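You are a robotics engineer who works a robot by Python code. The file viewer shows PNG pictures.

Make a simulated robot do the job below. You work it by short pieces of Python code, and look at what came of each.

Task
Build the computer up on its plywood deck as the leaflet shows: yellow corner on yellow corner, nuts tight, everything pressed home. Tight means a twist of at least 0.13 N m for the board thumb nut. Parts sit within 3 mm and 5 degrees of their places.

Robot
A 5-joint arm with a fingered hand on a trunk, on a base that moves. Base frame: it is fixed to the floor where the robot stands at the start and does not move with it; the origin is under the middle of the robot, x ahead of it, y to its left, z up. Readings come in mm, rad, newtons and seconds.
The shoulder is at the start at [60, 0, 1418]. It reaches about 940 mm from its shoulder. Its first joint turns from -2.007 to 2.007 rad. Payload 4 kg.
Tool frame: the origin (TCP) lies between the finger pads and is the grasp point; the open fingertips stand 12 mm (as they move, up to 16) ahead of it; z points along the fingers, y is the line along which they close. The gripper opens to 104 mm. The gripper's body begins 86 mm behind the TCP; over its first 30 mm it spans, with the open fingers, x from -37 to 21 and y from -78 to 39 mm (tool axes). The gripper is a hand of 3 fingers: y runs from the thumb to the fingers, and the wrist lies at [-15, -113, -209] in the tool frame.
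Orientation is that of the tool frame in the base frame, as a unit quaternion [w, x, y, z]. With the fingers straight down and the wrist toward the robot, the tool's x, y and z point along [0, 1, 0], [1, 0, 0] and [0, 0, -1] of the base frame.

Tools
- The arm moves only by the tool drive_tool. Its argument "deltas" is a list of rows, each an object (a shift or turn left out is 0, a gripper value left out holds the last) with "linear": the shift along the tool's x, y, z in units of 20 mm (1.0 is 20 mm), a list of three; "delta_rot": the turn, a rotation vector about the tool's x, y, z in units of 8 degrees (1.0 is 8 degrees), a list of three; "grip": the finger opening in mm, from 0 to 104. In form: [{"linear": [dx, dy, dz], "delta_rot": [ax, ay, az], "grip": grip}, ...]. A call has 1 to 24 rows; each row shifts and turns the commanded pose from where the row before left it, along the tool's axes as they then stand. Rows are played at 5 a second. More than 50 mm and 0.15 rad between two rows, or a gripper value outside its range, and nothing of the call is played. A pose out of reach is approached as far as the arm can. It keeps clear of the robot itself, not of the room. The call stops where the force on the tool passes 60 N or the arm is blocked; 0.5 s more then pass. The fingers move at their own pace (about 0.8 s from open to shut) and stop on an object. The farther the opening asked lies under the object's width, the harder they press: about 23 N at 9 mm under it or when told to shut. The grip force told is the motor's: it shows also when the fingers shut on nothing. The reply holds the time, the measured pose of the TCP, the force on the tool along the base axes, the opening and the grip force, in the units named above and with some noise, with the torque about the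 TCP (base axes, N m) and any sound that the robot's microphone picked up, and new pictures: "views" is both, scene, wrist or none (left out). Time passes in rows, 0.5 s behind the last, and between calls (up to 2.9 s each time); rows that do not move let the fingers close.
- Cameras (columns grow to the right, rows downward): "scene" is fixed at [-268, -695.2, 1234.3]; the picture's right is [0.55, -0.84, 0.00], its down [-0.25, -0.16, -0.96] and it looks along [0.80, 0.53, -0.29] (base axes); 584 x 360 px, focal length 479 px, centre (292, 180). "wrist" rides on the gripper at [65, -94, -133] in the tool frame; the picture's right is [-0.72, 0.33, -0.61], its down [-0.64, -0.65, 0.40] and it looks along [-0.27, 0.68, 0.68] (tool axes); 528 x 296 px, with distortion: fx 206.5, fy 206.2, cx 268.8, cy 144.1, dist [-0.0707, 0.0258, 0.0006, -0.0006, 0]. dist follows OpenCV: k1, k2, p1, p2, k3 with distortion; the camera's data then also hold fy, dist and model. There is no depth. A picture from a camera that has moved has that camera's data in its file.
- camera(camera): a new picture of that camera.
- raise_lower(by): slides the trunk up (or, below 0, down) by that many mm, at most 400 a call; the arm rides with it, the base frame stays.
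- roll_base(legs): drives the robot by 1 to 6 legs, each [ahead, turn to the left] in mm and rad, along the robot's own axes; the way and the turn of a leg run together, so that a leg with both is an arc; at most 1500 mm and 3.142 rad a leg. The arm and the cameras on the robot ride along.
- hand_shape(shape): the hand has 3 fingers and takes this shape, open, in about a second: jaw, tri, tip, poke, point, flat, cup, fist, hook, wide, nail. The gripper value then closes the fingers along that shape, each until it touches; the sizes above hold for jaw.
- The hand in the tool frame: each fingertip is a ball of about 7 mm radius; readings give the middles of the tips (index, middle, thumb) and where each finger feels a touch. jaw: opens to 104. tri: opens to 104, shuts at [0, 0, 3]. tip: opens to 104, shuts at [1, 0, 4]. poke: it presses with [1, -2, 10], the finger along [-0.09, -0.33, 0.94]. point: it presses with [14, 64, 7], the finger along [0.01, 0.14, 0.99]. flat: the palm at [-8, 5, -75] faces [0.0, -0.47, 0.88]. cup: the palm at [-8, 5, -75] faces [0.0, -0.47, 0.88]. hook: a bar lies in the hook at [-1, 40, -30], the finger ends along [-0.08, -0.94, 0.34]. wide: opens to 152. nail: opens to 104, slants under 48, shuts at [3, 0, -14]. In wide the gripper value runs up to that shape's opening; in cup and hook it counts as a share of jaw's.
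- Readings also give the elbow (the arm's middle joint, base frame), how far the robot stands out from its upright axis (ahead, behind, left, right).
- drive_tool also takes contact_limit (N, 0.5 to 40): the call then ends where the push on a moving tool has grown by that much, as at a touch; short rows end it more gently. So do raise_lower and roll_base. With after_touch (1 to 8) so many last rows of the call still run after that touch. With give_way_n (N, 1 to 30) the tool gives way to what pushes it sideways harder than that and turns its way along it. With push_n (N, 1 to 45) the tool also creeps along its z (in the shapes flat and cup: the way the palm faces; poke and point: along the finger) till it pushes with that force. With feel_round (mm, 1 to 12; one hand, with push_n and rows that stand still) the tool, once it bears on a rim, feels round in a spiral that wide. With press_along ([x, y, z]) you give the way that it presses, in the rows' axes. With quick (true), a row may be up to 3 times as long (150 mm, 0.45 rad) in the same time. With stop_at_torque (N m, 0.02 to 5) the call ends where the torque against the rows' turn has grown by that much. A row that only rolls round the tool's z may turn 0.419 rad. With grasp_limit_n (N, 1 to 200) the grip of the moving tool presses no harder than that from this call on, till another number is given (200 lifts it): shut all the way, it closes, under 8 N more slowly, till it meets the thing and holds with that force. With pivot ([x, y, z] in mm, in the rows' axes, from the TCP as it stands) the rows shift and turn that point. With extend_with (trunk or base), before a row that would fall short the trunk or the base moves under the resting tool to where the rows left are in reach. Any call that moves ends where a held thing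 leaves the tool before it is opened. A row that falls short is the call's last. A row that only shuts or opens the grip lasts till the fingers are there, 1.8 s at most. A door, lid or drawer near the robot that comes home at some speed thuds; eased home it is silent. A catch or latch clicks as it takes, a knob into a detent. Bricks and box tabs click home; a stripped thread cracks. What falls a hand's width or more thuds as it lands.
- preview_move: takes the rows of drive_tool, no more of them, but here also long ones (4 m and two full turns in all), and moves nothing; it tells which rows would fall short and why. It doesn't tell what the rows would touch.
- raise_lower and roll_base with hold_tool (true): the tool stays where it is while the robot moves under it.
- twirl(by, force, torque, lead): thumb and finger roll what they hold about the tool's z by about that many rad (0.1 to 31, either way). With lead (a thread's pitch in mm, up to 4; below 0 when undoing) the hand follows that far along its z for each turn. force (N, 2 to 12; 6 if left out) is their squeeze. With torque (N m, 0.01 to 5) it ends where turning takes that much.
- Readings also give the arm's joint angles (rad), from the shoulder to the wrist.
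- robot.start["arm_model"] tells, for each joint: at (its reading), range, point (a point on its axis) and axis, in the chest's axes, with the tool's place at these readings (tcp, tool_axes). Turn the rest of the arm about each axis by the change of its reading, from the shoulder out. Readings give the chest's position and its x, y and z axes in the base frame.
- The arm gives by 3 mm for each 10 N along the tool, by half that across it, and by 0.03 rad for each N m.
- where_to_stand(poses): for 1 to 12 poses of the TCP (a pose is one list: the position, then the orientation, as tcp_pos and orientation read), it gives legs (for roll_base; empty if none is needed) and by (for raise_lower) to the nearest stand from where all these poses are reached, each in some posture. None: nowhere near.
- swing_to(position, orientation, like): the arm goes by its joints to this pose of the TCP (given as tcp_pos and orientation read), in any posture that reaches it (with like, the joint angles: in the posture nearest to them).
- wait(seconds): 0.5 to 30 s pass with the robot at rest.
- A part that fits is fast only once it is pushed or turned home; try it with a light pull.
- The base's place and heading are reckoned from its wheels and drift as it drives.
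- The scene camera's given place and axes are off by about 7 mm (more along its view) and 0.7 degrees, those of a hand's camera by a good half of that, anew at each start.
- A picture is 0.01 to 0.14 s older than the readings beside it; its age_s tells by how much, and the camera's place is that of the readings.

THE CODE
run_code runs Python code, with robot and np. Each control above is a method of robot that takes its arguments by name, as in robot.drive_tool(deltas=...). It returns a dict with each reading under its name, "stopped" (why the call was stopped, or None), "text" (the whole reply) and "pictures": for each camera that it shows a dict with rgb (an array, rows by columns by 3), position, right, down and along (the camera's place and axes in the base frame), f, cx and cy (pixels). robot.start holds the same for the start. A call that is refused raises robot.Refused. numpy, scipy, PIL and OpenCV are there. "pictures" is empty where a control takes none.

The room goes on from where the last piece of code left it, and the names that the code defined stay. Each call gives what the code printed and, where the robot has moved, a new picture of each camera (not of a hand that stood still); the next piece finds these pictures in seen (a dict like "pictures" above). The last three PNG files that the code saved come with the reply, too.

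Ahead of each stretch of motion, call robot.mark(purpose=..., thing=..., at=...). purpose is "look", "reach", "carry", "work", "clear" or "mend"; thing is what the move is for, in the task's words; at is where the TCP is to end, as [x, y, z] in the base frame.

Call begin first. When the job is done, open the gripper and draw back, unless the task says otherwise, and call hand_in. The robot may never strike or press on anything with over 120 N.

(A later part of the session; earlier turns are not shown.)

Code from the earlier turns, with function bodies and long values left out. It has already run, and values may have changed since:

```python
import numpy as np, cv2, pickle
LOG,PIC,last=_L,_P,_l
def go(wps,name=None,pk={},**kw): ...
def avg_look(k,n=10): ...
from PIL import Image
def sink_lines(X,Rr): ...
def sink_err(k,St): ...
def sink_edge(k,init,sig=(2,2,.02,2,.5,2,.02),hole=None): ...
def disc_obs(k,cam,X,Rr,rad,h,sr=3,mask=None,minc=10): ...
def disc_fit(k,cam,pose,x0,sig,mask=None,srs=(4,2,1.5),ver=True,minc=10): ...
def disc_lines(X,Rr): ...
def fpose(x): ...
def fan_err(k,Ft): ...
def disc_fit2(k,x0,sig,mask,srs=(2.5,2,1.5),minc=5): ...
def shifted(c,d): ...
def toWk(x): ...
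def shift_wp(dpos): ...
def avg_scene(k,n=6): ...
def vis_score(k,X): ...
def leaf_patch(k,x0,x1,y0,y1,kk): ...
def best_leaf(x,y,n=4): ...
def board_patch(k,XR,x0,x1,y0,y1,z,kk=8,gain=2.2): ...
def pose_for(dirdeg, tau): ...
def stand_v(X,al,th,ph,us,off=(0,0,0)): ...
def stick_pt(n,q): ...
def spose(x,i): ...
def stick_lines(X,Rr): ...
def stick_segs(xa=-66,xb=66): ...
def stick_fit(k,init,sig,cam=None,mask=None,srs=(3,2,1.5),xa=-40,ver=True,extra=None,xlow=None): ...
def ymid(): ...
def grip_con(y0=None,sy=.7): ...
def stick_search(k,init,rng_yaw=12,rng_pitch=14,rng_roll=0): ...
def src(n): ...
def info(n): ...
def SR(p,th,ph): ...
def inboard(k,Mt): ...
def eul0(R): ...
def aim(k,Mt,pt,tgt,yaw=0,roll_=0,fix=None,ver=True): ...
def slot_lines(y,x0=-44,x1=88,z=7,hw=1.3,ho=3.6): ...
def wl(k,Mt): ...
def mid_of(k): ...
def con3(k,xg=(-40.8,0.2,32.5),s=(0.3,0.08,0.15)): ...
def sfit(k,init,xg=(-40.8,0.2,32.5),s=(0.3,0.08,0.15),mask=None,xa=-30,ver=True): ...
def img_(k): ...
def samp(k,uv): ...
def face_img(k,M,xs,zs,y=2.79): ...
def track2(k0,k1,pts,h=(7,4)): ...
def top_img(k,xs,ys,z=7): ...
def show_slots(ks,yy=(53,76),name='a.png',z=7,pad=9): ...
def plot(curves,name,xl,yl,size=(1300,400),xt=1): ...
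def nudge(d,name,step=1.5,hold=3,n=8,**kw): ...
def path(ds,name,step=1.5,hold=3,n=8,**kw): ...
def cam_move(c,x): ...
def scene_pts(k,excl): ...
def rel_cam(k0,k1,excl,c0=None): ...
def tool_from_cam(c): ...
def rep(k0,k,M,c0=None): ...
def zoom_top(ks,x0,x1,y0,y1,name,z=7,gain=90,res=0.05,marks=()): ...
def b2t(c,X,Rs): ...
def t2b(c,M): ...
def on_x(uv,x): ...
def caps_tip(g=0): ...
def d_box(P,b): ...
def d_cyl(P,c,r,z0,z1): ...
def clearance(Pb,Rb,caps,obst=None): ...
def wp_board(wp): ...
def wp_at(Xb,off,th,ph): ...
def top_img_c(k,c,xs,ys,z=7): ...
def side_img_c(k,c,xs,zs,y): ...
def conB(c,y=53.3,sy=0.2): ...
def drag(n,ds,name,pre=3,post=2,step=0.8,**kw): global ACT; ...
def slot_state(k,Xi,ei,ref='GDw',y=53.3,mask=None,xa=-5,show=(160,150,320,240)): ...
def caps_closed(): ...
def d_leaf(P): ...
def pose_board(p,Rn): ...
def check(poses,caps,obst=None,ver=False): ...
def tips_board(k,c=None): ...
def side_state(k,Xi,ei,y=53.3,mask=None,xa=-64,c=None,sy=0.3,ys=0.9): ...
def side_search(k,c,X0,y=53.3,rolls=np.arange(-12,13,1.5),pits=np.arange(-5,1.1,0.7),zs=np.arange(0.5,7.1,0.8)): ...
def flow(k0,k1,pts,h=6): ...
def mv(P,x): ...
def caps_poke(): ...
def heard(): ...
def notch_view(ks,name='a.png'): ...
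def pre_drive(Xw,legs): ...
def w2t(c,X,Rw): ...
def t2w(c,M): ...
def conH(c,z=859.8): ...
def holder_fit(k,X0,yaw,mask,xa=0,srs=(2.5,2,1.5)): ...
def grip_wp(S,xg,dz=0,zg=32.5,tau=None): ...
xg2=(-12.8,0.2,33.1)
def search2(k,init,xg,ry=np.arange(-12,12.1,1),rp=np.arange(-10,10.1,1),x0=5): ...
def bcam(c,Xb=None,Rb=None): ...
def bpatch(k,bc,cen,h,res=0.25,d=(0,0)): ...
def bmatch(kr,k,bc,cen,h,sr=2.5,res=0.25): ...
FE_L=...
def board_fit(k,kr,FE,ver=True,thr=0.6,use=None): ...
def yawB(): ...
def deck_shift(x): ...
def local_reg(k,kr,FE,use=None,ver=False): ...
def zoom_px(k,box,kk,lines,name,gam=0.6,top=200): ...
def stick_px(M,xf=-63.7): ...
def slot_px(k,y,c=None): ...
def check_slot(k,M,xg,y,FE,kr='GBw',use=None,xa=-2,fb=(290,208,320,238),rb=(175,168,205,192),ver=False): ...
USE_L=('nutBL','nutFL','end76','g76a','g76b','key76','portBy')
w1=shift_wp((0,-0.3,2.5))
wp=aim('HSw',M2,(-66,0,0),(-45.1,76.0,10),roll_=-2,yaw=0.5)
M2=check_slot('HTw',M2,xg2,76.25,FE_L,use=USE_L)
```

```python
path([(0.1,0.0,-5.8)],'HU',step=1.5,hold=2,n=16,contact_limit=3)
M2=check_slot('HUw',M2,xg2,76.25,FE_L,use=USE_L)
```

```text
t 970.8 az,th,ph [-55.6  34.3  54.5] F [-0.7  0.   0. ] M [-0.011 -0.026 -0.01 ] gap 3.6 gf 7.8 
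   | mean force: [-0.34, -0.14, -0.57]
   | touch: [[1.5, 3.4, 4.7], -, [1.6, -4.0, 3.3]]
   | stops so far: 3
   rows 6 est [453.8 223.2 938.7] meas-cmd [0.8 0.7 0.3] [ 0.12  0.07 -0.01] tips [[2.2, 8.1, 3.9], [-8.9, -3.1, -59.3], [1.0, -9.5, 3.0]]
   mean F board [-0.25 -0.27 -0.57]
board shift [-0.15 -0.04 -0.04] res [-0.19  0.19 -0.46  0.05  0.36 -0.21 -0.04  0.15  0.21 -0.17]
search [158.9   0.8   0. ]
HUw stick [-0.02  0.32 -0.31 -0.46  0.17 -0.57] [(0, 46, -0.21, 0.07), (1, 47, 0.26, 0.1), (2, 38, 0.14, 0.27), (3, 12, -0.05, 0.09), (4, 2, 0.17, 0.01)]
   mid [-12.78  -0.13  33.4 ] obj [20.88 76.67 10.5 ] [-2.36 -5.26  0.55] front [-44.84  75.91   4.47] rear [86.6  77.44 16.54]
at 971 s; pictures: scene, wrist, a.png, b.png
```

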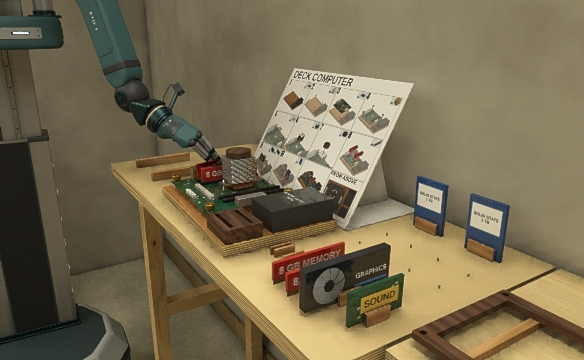

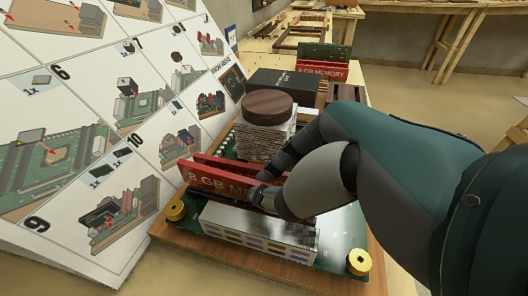

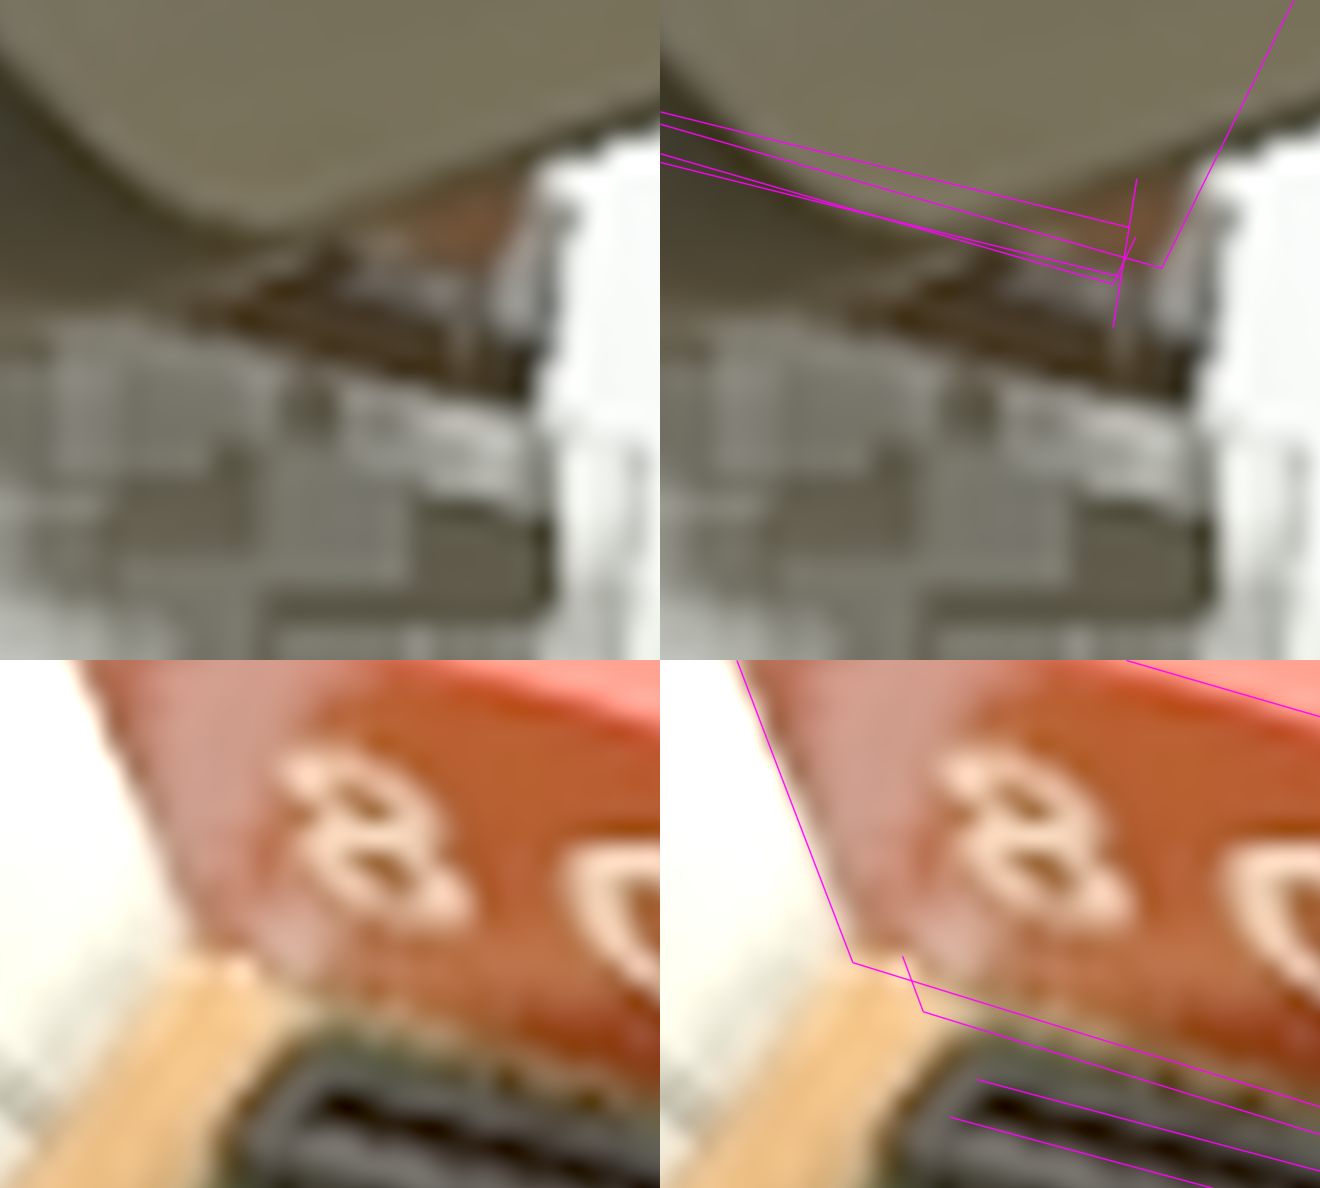

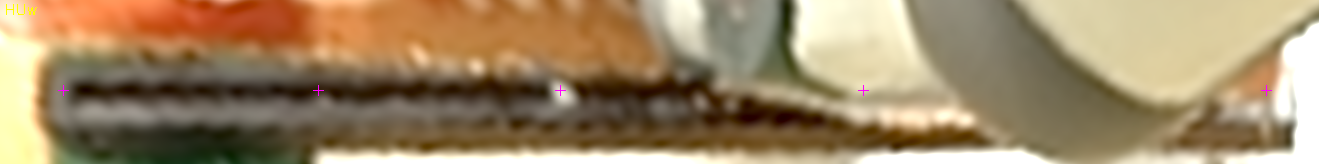

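```python
import inspect
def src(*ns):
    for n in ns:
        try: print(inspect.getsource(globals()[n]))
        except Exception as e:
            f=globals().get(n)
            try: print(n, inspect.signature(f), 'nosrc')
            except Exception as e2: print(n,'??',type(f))
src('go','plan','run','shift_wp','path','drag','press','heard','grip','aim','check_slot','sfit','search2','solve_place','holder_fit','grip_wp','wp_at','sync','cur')
print(last['text'])
```

```text
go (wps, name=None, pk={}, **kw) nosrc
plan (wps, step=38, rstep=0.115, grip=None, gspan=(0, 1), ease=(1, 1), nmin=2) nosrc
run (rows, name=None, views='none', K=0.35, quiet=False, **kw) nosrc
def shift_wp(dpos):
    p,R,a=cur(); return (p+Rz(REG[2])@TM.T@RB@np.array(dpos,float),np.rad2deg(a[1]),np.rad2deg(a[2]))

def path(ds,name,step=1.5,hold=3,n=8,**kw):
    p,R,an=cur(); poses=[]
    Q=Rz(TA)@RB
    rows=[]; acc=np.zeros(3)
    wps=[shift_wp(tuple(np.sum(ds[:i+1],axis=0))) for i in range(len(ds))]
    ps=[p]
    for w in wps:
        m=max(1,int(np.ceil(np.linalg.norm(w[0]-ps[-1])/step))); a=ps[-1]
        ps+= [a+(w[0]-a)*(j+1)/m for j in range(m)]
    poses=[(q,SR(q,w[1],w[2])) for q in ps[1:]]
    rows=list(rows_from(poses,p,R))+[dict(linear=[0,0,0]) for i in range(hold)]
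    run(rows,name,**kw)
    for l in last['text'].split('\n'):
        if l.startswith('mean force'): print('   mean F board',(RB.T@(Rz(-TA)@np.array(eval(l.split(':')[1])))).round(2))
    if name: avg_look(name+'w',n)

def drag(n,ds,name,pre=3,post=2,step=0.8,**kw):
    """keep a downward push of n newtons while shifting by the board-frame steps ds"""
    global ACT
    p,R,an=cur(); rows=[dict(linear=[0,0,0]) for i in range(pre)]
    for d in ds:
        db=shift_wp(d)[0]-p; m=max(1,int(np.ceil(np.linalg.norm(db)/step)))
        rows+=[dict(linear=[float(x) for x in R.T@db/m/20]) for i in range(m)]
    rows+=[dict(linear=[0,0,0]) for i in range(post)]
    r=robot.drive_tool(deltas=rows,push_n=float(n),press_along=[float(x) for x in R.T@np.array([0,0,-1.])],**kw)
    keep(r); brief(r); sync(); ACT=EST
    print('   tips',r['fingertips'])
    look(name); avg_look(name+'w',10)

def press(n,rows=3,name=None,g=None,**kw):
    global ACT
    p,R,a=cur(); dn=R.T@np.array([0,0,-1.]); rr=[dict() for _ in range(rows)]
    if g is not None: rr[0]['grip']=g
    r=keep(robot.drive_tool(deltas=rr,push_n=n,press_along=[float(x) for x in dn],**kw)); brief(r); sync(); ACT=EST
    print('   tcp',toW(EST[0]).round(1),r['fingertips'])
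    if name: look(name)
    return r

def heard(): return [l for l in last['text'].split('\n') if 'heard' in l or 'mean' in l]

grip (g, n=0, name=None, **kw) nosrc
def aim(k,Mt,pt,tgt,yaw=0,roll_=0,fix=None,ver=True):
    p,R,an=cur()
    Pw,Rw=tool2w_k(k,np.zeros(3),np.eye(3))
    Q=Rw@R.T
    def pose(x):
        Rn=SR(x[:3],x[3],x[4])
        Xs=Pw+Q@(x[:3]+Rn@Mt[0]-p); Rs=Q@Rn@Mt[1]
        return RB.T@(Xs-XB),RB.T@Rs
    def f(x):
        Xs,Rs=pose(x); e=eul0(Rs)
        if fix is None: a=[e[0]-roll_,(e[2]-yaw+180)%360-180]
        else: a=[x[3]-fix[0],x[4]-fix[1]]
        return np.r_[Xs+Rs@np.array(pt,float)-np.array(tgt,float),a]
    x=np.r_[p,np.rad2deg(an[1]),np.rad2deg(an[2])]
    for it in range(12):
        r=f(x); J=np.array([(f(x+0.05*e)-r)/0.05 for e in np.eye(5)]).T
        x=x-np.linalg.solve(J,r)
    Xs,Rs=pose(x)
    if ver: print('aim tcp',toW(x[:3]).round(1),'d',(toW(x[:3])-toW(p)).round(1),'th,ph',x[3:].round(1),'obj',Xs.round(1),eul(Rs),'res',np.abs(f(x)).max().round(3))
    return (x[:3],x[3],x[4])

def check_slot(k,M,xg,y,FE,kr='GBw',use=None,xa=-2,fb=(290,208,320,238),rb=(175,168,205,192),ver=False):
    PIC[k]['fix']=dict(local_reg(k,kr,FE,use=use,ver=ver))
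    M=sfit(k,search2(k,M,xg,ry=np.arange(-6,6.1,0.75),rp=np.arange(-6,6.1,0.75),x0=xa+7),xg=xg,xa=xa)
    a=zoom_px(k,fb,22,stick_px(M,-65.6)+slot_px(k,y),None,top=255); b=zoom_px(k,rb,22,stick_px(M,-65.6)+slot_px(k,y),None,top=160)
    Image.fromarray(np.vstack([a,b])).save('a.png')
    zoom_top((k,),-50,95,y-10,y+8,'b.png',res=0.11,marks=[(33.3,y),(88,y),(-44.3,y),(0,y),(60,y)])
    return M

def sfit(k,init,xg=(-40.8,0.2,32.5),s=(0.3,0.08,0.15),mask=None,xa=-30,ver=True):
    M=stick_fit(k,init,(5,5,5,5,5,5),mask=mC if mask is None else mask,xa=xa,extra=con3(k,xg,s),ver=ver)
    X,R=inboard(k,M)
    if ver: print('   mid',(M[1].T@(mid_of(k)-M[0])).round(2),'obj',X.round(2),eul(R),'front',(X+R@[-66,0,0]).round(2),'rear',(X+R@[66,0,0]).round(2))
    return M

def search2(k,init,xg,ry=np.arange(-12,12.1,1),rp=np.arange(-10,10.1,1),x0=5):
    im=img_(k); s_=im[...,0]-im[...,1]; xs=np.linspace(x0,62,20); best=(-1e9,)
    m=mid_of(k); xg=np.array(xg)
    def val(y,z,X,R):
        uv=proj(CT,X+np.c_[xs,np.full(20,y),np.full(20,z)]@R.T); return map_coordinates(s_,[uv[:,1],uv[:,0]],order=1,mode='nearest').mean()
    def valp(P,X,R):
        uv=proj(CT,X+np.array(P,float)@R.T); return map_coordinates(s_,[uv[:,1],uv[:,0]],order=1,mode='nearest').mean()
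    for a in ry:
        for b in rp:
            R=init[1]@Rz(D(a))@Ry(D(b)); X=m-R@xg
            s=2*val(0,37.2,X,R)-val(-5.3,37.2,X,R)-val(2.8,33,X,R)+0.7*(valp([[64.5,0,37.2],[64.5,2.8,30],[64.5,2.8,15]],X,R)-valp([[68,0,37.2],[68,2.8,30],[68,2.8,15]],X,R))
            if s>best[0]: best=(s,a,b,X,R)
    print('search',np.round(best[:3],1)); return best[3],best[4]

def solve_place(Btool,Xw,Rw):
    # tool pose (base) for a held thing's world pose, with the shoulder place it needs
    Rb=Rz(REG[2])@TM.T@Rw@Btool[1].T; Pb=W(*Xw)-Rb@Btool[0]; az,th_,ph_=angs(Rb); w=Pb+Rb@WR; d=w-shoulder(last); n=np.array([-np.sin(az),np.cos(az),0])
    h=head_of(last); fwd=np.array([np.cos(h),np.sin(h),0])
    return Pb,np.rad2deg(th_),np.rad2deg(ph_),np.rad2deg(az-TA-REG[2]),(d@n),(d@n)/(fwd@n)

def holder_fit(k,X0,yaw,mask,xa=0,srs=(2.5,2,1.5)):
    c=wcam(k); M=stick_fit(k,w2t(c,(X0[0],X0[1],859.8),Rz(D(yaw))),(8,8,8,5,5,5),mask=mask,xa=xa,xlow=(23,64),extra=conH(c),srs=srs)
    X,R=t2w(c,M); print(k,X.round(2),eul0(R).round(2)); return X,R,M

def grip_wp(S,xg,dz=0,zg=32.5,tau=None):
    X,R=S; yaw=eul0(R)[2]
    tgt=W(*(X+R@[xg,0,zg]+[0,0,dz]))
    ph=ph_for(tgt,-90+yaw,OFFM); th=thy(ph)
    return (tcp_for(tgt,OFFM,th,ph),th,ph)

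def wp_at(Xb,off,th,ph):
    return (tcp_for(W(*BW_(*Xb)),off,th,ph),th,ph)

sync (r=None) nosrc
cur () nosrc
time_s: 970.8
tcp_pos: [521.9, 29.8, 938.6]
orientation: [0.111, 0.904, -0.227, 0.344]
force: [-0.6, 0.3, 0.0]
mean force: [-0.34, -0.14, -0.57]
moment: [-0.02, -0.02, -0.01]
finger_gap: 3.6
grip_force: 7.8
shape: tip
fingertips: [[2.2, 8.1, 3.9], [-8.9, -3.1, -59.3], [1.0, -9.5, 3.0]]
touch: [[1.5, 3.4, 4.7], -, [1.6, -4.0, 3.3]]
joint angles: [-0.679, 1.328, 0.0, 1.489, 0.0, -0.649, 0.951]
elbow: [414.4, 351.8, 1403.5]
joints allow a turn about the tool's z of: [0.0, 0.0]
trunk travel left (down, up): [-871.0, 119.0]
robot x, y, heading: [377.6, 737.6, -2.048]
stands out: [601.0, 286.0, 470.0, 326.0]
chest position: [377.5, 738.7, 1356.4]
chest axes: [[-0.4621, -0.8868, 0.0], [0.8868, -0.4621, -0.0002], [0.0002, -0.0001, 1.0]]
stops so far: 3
at 971 s; pictures: none, as the robot has not moved
```

```python
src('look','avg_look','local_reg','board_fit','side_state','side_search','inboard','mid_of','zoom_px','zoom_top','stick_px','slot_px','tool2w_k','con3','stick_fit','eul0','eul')
print(FE_L, USE_L)
Image.fromarray(np.clip(PIC['HUw']['rgb'],0,255).astype(np.uint8)).resize((1056,592),Image.LANCZOS).save('a.png')
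r=robot.camera(camera='scene'); Image.fromarray(r['pictures']['scene']['rgb']).resize((1168,720),Image.LANCZOS).save('b.png')
```

```text
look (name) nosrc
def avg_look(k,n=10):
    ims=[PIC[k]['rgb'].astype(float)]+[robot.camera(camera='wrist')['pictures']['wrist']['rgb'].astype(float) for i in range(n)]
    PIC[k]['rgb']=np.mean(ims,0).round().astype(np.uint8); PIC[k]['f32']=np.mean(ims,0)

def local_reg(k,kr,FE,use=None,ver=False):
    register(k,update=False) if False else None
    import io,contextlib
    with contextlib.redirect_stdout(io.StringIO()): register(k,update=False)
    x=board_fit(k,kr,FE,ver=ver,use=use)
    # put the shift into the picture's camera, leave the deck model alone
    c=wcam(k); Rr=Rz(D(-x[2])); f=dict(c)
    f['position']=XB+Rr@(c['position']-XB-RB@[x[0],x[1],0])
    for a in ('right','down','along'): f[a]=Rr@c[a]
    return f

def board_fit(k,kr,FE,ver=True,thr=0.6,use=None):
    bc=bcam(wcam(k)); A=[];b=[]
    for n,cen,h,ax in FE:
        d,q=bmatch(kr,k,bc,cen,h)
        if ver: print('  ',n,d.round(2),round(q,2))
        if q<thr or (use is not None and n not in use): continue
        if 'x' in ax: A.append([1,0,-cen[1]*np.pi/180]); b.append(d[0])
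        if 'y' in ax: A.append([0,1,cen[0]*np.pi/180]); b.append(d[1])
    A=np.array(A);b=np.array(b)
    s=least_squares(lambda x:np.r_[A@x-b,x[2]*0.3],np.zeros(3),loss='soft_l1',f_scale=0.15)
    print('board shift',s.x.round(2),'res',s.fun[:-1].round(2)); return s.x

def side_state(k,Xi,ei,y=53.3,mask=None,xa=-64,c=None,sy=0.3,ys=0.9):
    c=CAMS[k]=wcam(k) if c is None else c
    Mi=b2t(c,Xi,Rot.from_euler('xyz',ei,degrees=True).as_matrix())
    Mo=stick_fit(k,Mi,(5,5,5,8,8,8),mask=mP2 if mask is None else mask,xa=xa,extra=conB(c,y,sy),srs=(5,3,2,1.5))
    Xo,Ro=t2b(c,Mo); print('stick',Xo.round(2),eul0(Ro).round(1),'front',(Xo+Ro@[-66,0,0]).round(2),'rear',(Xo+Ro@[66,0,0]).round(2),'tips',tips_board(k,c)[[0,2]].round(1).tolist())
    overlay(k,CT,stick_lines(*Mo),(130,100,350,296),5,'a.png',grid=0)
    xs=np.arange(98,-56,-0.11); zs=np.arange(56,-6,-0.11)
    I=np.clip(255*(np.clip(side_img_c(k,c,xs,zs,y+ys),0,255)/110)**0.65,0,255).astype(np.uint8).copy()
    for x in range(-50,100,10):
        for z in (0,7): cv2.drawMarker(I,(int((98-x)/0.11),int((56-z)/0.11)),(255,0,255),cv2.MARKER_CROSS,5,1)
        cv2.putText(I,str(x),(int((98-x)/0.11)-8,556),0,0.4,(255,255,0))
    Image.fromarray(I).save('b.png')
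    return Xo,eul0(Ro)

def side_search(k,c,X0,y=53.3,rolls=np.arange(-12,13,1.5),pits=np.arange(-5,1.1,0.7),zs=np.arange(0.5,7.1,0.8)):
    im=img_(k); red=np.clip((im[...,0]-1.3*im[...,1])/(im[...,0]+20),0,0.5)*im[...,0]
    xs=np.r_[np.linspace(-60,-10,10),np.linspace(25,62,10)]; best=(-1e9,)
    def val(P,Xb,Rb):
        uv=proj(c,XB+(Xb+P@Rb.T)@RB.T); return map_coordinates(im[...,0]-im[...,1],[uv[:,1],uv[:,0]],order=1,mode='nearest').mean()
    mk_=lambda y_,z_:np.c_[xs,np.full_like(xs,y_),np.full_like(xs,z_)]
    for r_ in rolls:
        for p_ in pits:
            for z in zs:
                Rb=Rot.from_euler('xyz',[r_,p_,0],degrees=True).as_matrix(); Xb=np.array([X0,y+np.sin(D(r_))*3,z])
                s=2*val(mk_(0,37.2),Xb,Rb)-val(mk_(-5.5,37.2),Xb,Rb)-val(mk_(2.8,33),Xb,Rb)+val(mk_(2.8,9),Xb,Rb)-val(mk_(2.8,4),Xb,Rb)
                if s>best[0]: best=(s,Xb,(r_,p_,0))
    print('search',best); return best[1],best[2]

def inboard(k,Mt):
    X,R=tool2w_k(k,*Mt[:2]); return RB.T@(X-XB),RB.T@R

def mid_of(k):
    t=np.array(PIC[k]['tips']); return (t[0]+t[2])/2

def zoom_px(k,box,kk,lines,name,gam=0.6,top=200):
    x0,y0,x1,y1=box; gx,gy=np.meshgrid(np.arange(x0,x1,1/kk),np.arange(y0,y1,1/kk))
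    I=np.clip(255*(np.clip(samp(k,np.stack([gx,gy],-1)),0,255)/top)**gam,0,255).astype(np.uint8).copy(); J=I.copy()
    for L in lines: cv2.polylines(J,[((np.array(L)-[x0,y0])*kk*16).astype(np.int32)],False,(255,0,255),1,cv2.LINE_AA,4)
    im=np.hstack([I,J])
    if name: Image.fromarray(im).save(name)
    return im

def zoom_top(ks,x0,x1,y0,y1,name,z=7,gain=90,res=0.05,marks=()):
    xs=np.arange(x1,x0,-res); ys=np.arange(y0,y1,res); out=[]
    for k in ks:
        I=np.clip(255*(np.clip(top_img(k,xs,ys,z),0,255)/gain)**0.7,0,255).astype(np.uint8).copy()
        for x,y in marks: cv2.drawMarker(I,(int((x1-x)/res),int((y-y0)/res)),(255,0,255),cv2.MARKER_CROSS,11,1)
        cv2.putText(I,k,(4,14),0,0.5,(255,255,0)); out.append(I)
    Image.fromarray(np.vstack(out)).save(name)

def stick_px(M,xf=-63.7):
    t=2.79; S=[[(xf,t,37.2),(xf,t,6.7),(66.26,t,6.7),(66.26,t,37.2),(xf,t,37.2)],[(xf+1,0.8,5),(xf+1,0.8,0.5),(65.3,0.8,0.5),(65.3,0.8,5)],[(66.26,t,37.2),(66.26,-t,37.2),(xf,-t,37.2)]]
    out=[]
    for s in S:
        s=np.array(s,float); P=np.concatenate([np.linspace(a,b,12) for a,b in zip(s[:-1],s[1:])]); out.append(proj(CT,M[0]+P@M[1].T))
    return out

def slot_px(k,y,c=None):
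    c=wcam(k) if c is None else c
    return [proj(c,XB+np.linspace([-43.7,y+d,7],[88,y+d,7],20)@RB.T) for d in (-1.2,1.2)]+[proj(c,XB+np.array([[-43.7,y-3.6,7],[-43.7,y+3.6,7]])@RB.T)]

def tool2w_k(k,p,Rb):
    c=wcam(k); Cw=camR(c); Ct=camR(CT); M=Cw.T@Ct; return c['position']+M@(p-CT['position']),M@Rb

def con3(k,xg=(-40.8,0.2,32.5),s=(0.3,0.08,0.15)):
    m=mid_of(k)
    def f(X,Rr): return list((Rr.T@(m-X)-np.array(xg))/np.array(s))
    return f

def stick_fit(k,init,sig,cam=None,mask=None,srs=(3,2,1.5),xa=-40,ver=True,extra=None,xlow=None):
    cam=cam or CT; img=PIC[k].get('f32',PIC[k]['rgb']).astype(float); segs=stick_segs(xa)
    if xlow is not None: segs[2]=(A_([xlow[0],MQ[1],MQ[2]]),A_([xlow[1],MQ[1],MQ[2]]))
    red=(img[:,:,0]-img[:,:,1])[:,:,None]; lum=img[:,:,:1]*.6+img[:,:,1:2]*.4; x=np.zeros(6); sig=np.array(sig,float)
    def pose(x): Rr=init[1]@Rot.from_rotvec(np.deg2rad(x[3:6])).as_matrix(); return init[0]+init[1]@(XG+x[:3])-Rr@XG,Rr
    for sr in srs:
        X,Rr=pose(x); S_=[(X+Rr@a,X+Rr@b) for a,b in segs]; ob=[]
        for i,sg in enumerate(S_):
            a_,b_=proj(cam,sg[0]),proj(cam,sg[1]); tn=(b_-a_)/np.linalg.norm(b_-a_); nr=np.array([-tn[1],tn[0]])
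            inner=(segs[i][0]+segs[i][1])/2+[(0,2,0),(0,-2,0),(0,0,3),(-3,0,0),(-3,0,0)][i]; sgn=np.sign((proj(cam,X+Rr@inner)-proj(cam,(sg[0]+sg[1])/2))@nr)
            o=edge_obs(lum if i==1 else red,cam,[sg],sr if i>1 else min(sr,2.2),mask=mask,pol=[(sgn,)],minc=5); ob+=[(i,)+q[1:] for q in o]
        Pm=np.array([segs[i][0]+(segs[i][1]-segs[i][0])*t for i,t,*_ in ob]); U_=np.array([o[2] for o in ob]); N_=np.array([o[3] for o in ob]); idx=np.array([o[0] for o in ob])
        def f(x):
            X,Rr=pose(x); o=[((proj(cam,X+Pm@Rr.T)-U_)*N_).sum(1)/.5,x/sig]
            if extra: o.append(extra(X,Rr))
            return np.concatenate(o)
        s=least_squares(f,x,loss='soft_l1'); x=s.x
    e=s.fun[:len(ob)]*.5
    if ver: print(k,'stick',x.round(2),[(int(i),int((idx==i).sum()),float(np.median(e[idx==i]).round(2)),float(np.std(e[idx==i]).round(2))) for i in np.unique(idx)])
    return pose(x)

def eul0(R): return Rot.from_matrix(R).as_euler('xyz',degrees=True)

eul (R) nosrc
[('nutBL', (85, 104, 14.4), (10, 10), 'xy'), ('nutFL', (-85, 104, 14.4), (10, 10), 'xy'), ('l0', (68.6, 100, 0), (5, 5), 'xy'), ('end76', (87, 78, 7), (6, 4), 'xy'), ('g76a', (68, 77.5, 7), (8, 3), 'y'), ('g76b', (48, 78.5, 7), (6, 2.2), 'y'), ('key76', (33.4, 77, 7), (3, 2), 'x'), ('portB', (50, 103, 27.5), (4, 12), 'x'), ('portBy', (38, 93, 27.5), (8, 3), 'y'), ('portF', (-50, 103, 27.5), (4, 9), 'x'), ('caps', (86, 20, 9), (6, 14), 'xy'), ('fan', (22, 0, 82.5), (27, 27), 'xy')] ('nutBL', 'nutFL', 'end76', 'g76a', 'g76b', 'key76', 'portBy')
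at 971 s; pictures: a.png, b.png
```

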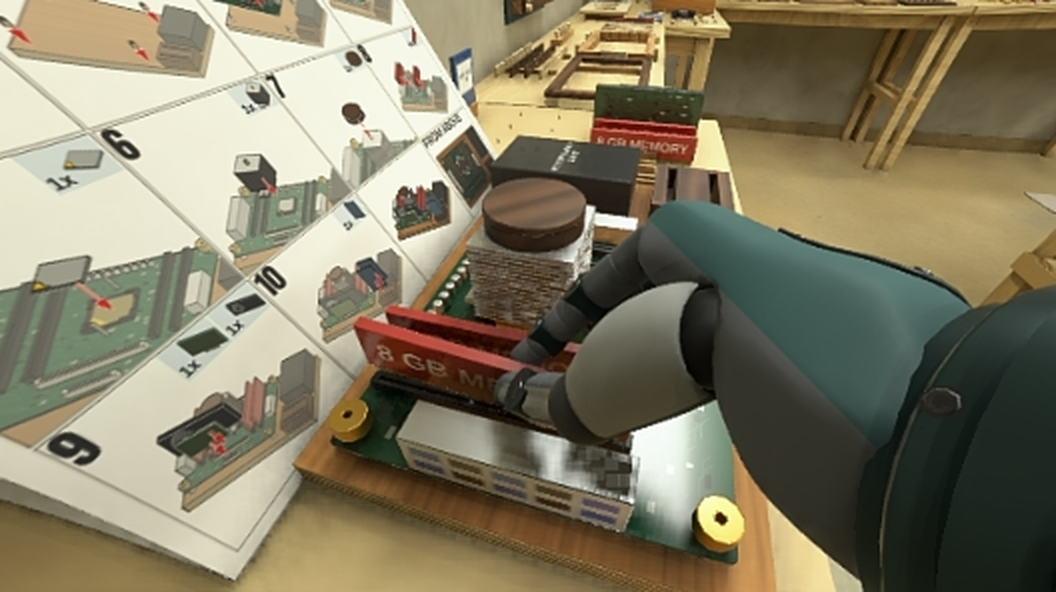

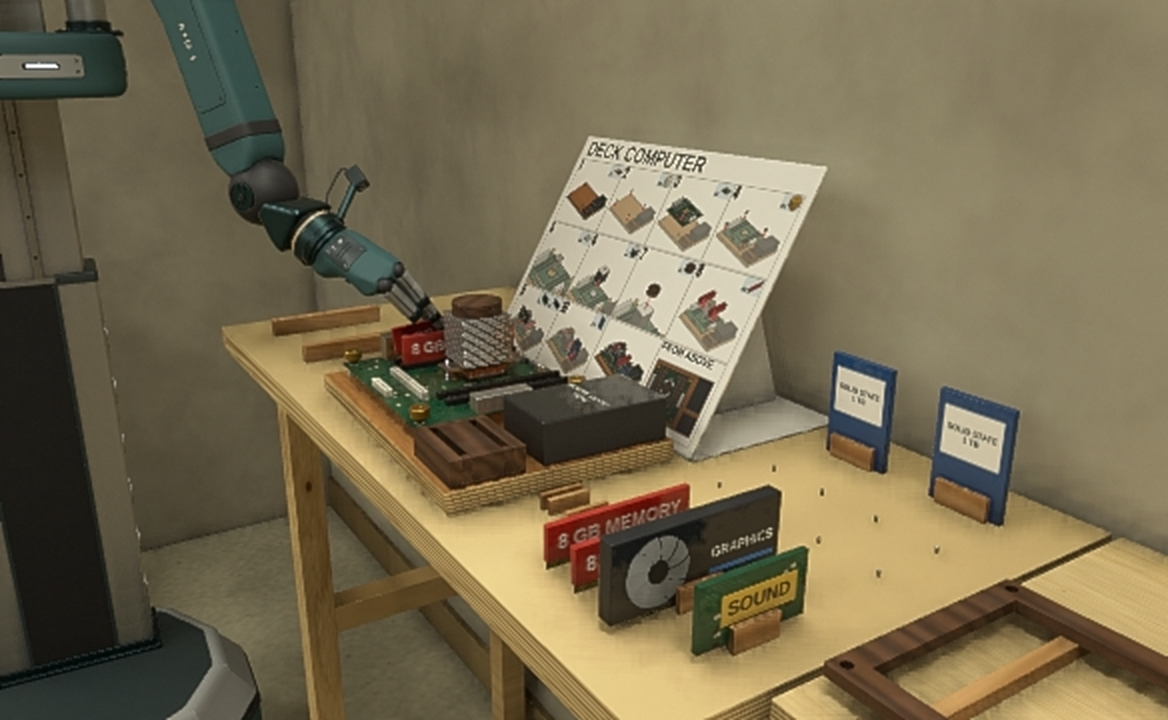

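```python
robot.mark(purpose='work',thing='memory stick',at=[float(x) for x in shift_wp((3,0,-8))[0]])
path([(-0.1,-0.1,-2.5),(1.0,0,-2.0)],'HV',step=1.2,hold=3,contact_limit=6)
M2=check_slot('HVw',M2,xg2,76.25,FE_L,use=USE_L)
```

```text
t 972.6 az,th,ph [-55.5  34.2  54.5] F [1.4 0.1 3. ] M [0.005 0.013 0.01 ] gap 3.7 gf 8.6 
   | mean force: [0.92, -0.23, 3.83]
   | touch: [[2.1, 3.2, 3.4], -, [2.0, -3.4, 2.5]]
   | stops so far: 3
   rows 8 est [454.7 223.  934.7] meas-cmd [ 0.  -0.1  1.6] [-0.04 -0.01 -0.04] tips [[2.2, 8.1, 3.9], [-8.9, -3.1, -59.3], [1.0, -9.5, 3.0]]
   mean F board [0.93 0.19 3.83]
board shift [ 0.06 -0.17 -0.07] res [-0.06  0.12 -0.12  0.01  0.56 -0.57  0.04]
search [171.1   0.8   2.2]
HVw stick [-0.02  0.11 -0.16  0.39 -0.19 -0.36] [(0, 46, -0.23, 0.07), (1, 46, 0.26, 0.11), (2, 39, 0.08, 0.28), (3, 10, -0.04, 0.15), (4, 2, 0.1, 0.01)]
   mid [-12.78   0.09  33.26] obj [20.38 76.57  6.64] [-2.12 -3.27  0.98] front [-45.5   75.37   2.9 ] rear [86.26 77.76 10.38]
at 973 s; pictures: scene, wrist, a.png, b.png
```

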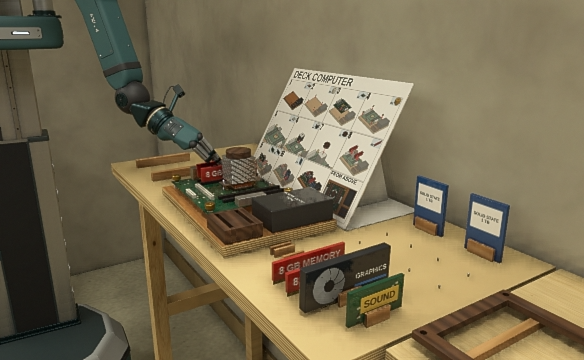

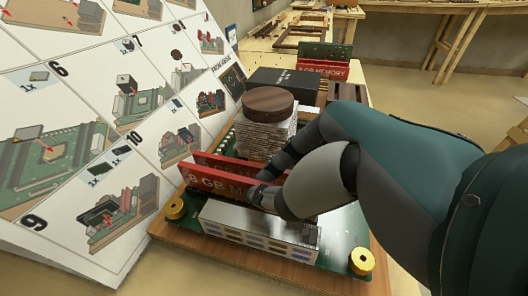

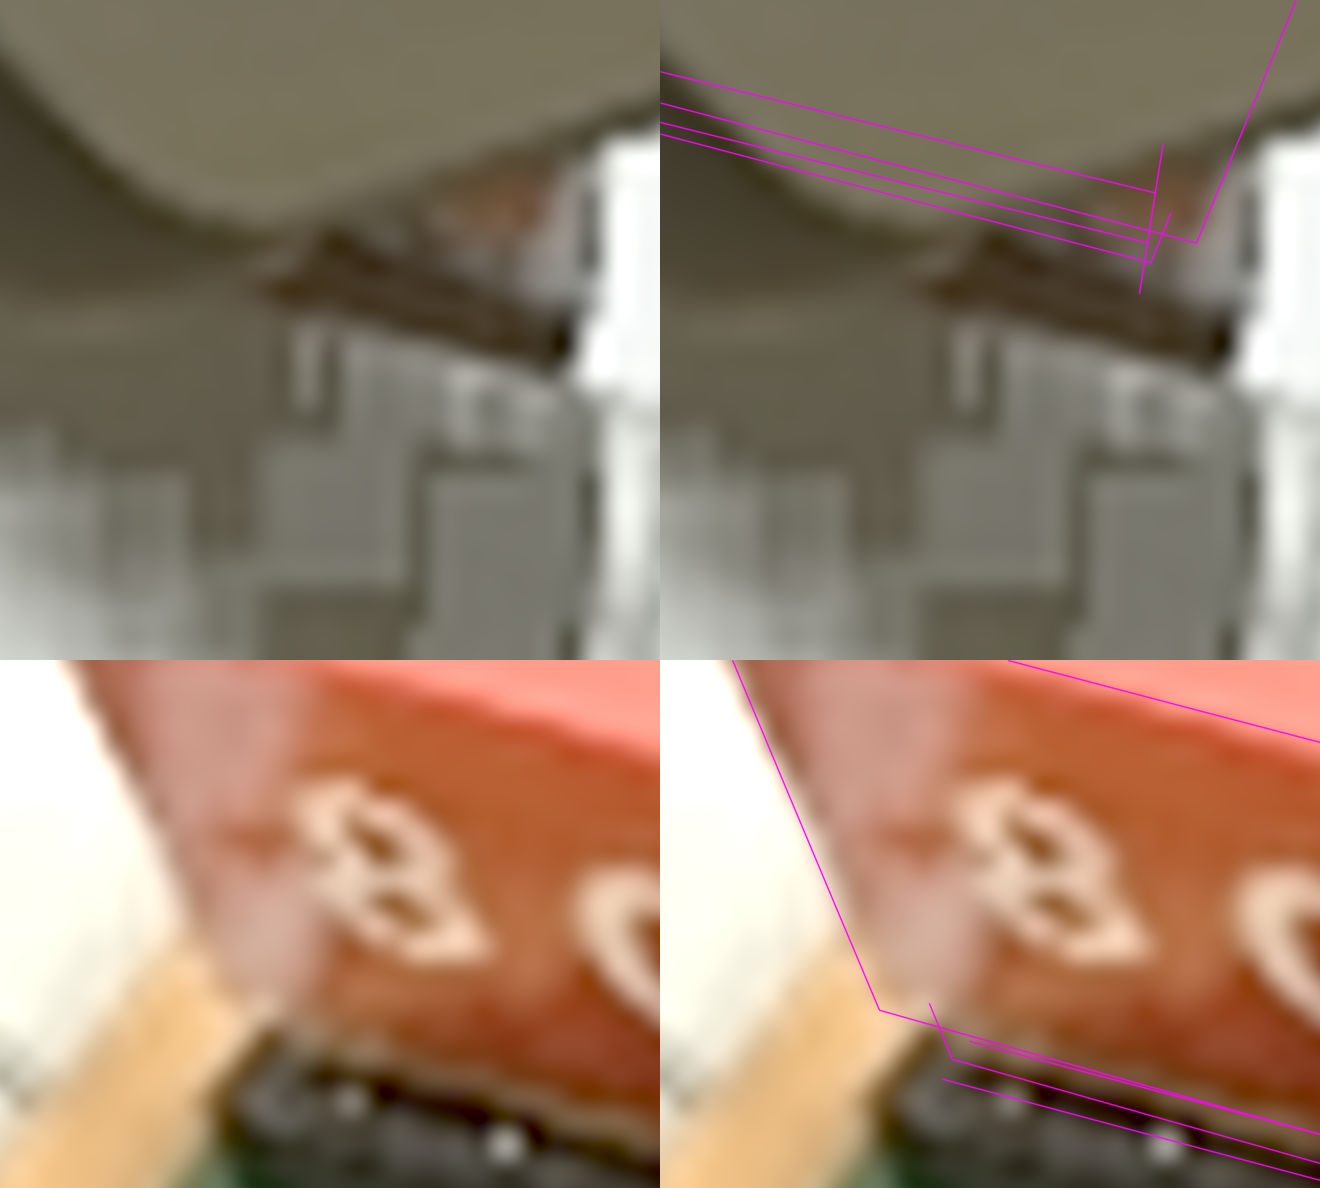

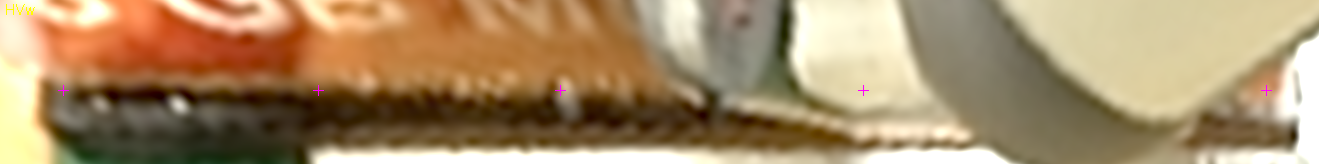

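```python
path([(1.4,0.2,-2.6)],'HW',step=0.9,hold=3,contact_limit=12,grasp_limit_n=16)
print(heard())
M2=check_slot('HWw',M2,xg2,76.25,FE_L,use=USE_L)
```

```text
t 974.2 az,th,ph [-55.5  33.9  54.5] F [-0.7 -0.1  6. ] M [-0.056  0.03  -0.04 ] gap 3.4 gf 15.5 
   | mean force: [0.01, -0.35, 6.45]
   | touch: [[2.5, 2.4, 3.7], -, [2.0, -2.9, 1.7]]
   | stops so far: 3
   rows 7 est [455.7 223.1 933.2] meas-cmd [-1.2 -0.1  2.9] [-0.11 -0.12 -0.23] tips [[2.6, 6.5, 3.8], [-8.9, -3.1, -59.3], [1.6, -7.9, 2.3]]
   mean F board [ 0.16 -0.31  6.45]
['mean force: [0.01, -0.35, 6.45]']
board shift [ 0.02 -0.21 -0.06] res [-0.09  0.09 -0.08 -0.    0.78 -1.01  0.08]
search [171.4   0.    0. ]
HWw stick [-0.03 -0.03  0.15  0.34  0.48 -0.22] [(0, 45, -0.31, 0.15), (1, 46, 0.19, 0.15), (2, 40, 0.03, 0.19), (3, 10, -0.03, 0.13), (4, 2, 0.06, 0.05)]
   mid [-12.77   0.23  32.95] obj [20.35 77.01  6.15] [-1.83 -2.88  0.75] front [-45.56  76.08   2.84] rear [86.26 77.93  9.45]
at 974 s; pictures: scene, wrist, a.png, b.png
```

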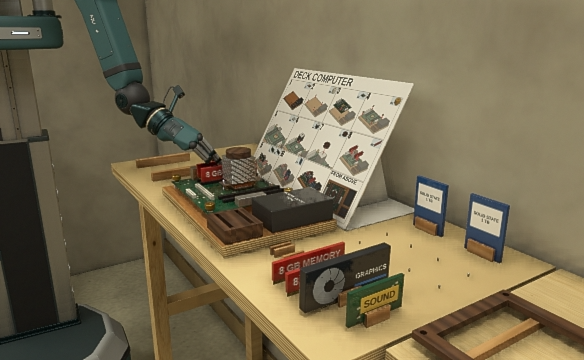

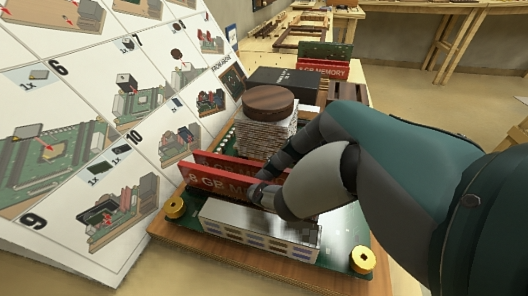

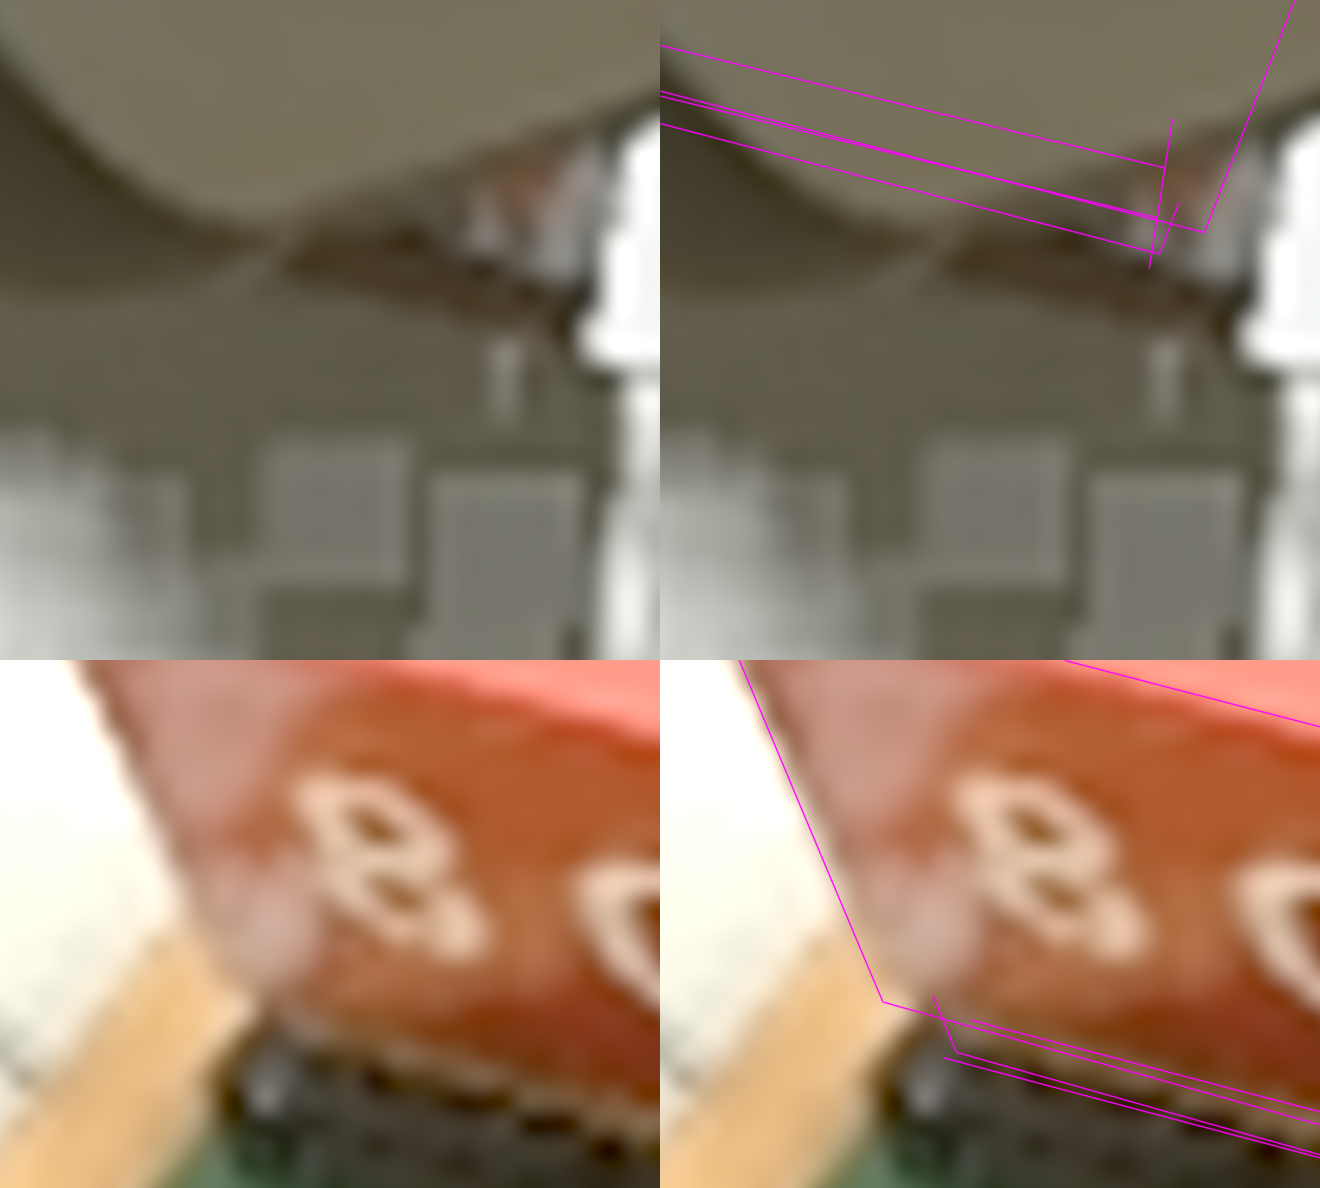

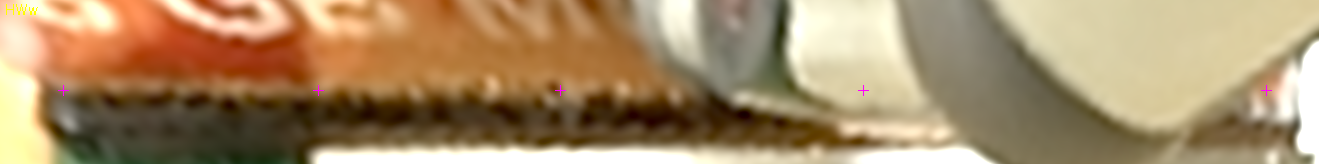

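```python
drag(15,[(1.4,0.5,0)],'HX',pre=1,post=4,step=0.5,grasp_limit_n=20)
print(heard())
M2=check_slot('HXw',M2,xg2,76.25,FE_L,use=USE_L)
```

```text
t 976.1 az,th,ph [-55.5  33.7  54.6] F [-3.7  0.5 12.8] M [ 0.02  -0.046 -0.03 ] gap 3.7 gf 20.2 
   | mean force: [-3.75, 1.17, 12.31]
   | touch: [[1.6, 3.0, 3.7], -, [2.2, -3.5, 1.6]]
   | stops so far: 3
   tips [[1.9, 7.4, 3.5], [-8.9, -3.1, -59.3], [1.6, -7.9, 2.3]]
['mean force: [-3.75, 1.17, 12.31]']
board shift [ 0.02 -0.29 -0.07] res [-0.04  0.09  0.04  0.03 -0.15]
search [179.3   0.8  -1.5]
HXw stick [-0.07 -0.01  0.05  0.21  0.16 -0.04] [(0, 46, -0.29, 0.12), (1, 47, 0.22, 0.1), (2, 40, 0.08, 0.13), (3, 10, -0.06, 0.11), (4, 2, 0.04, 0.06)]
   mid [-12.73   0.21  33.04] obj [21.4  76.12  2.74] [-1.8  -4.43  1.49] front [-44.38  74.33  -2.33] rear [87.18 77.91  7.8 ]
at 976 s; pictures: scene, wrist, a.png, b.png
```

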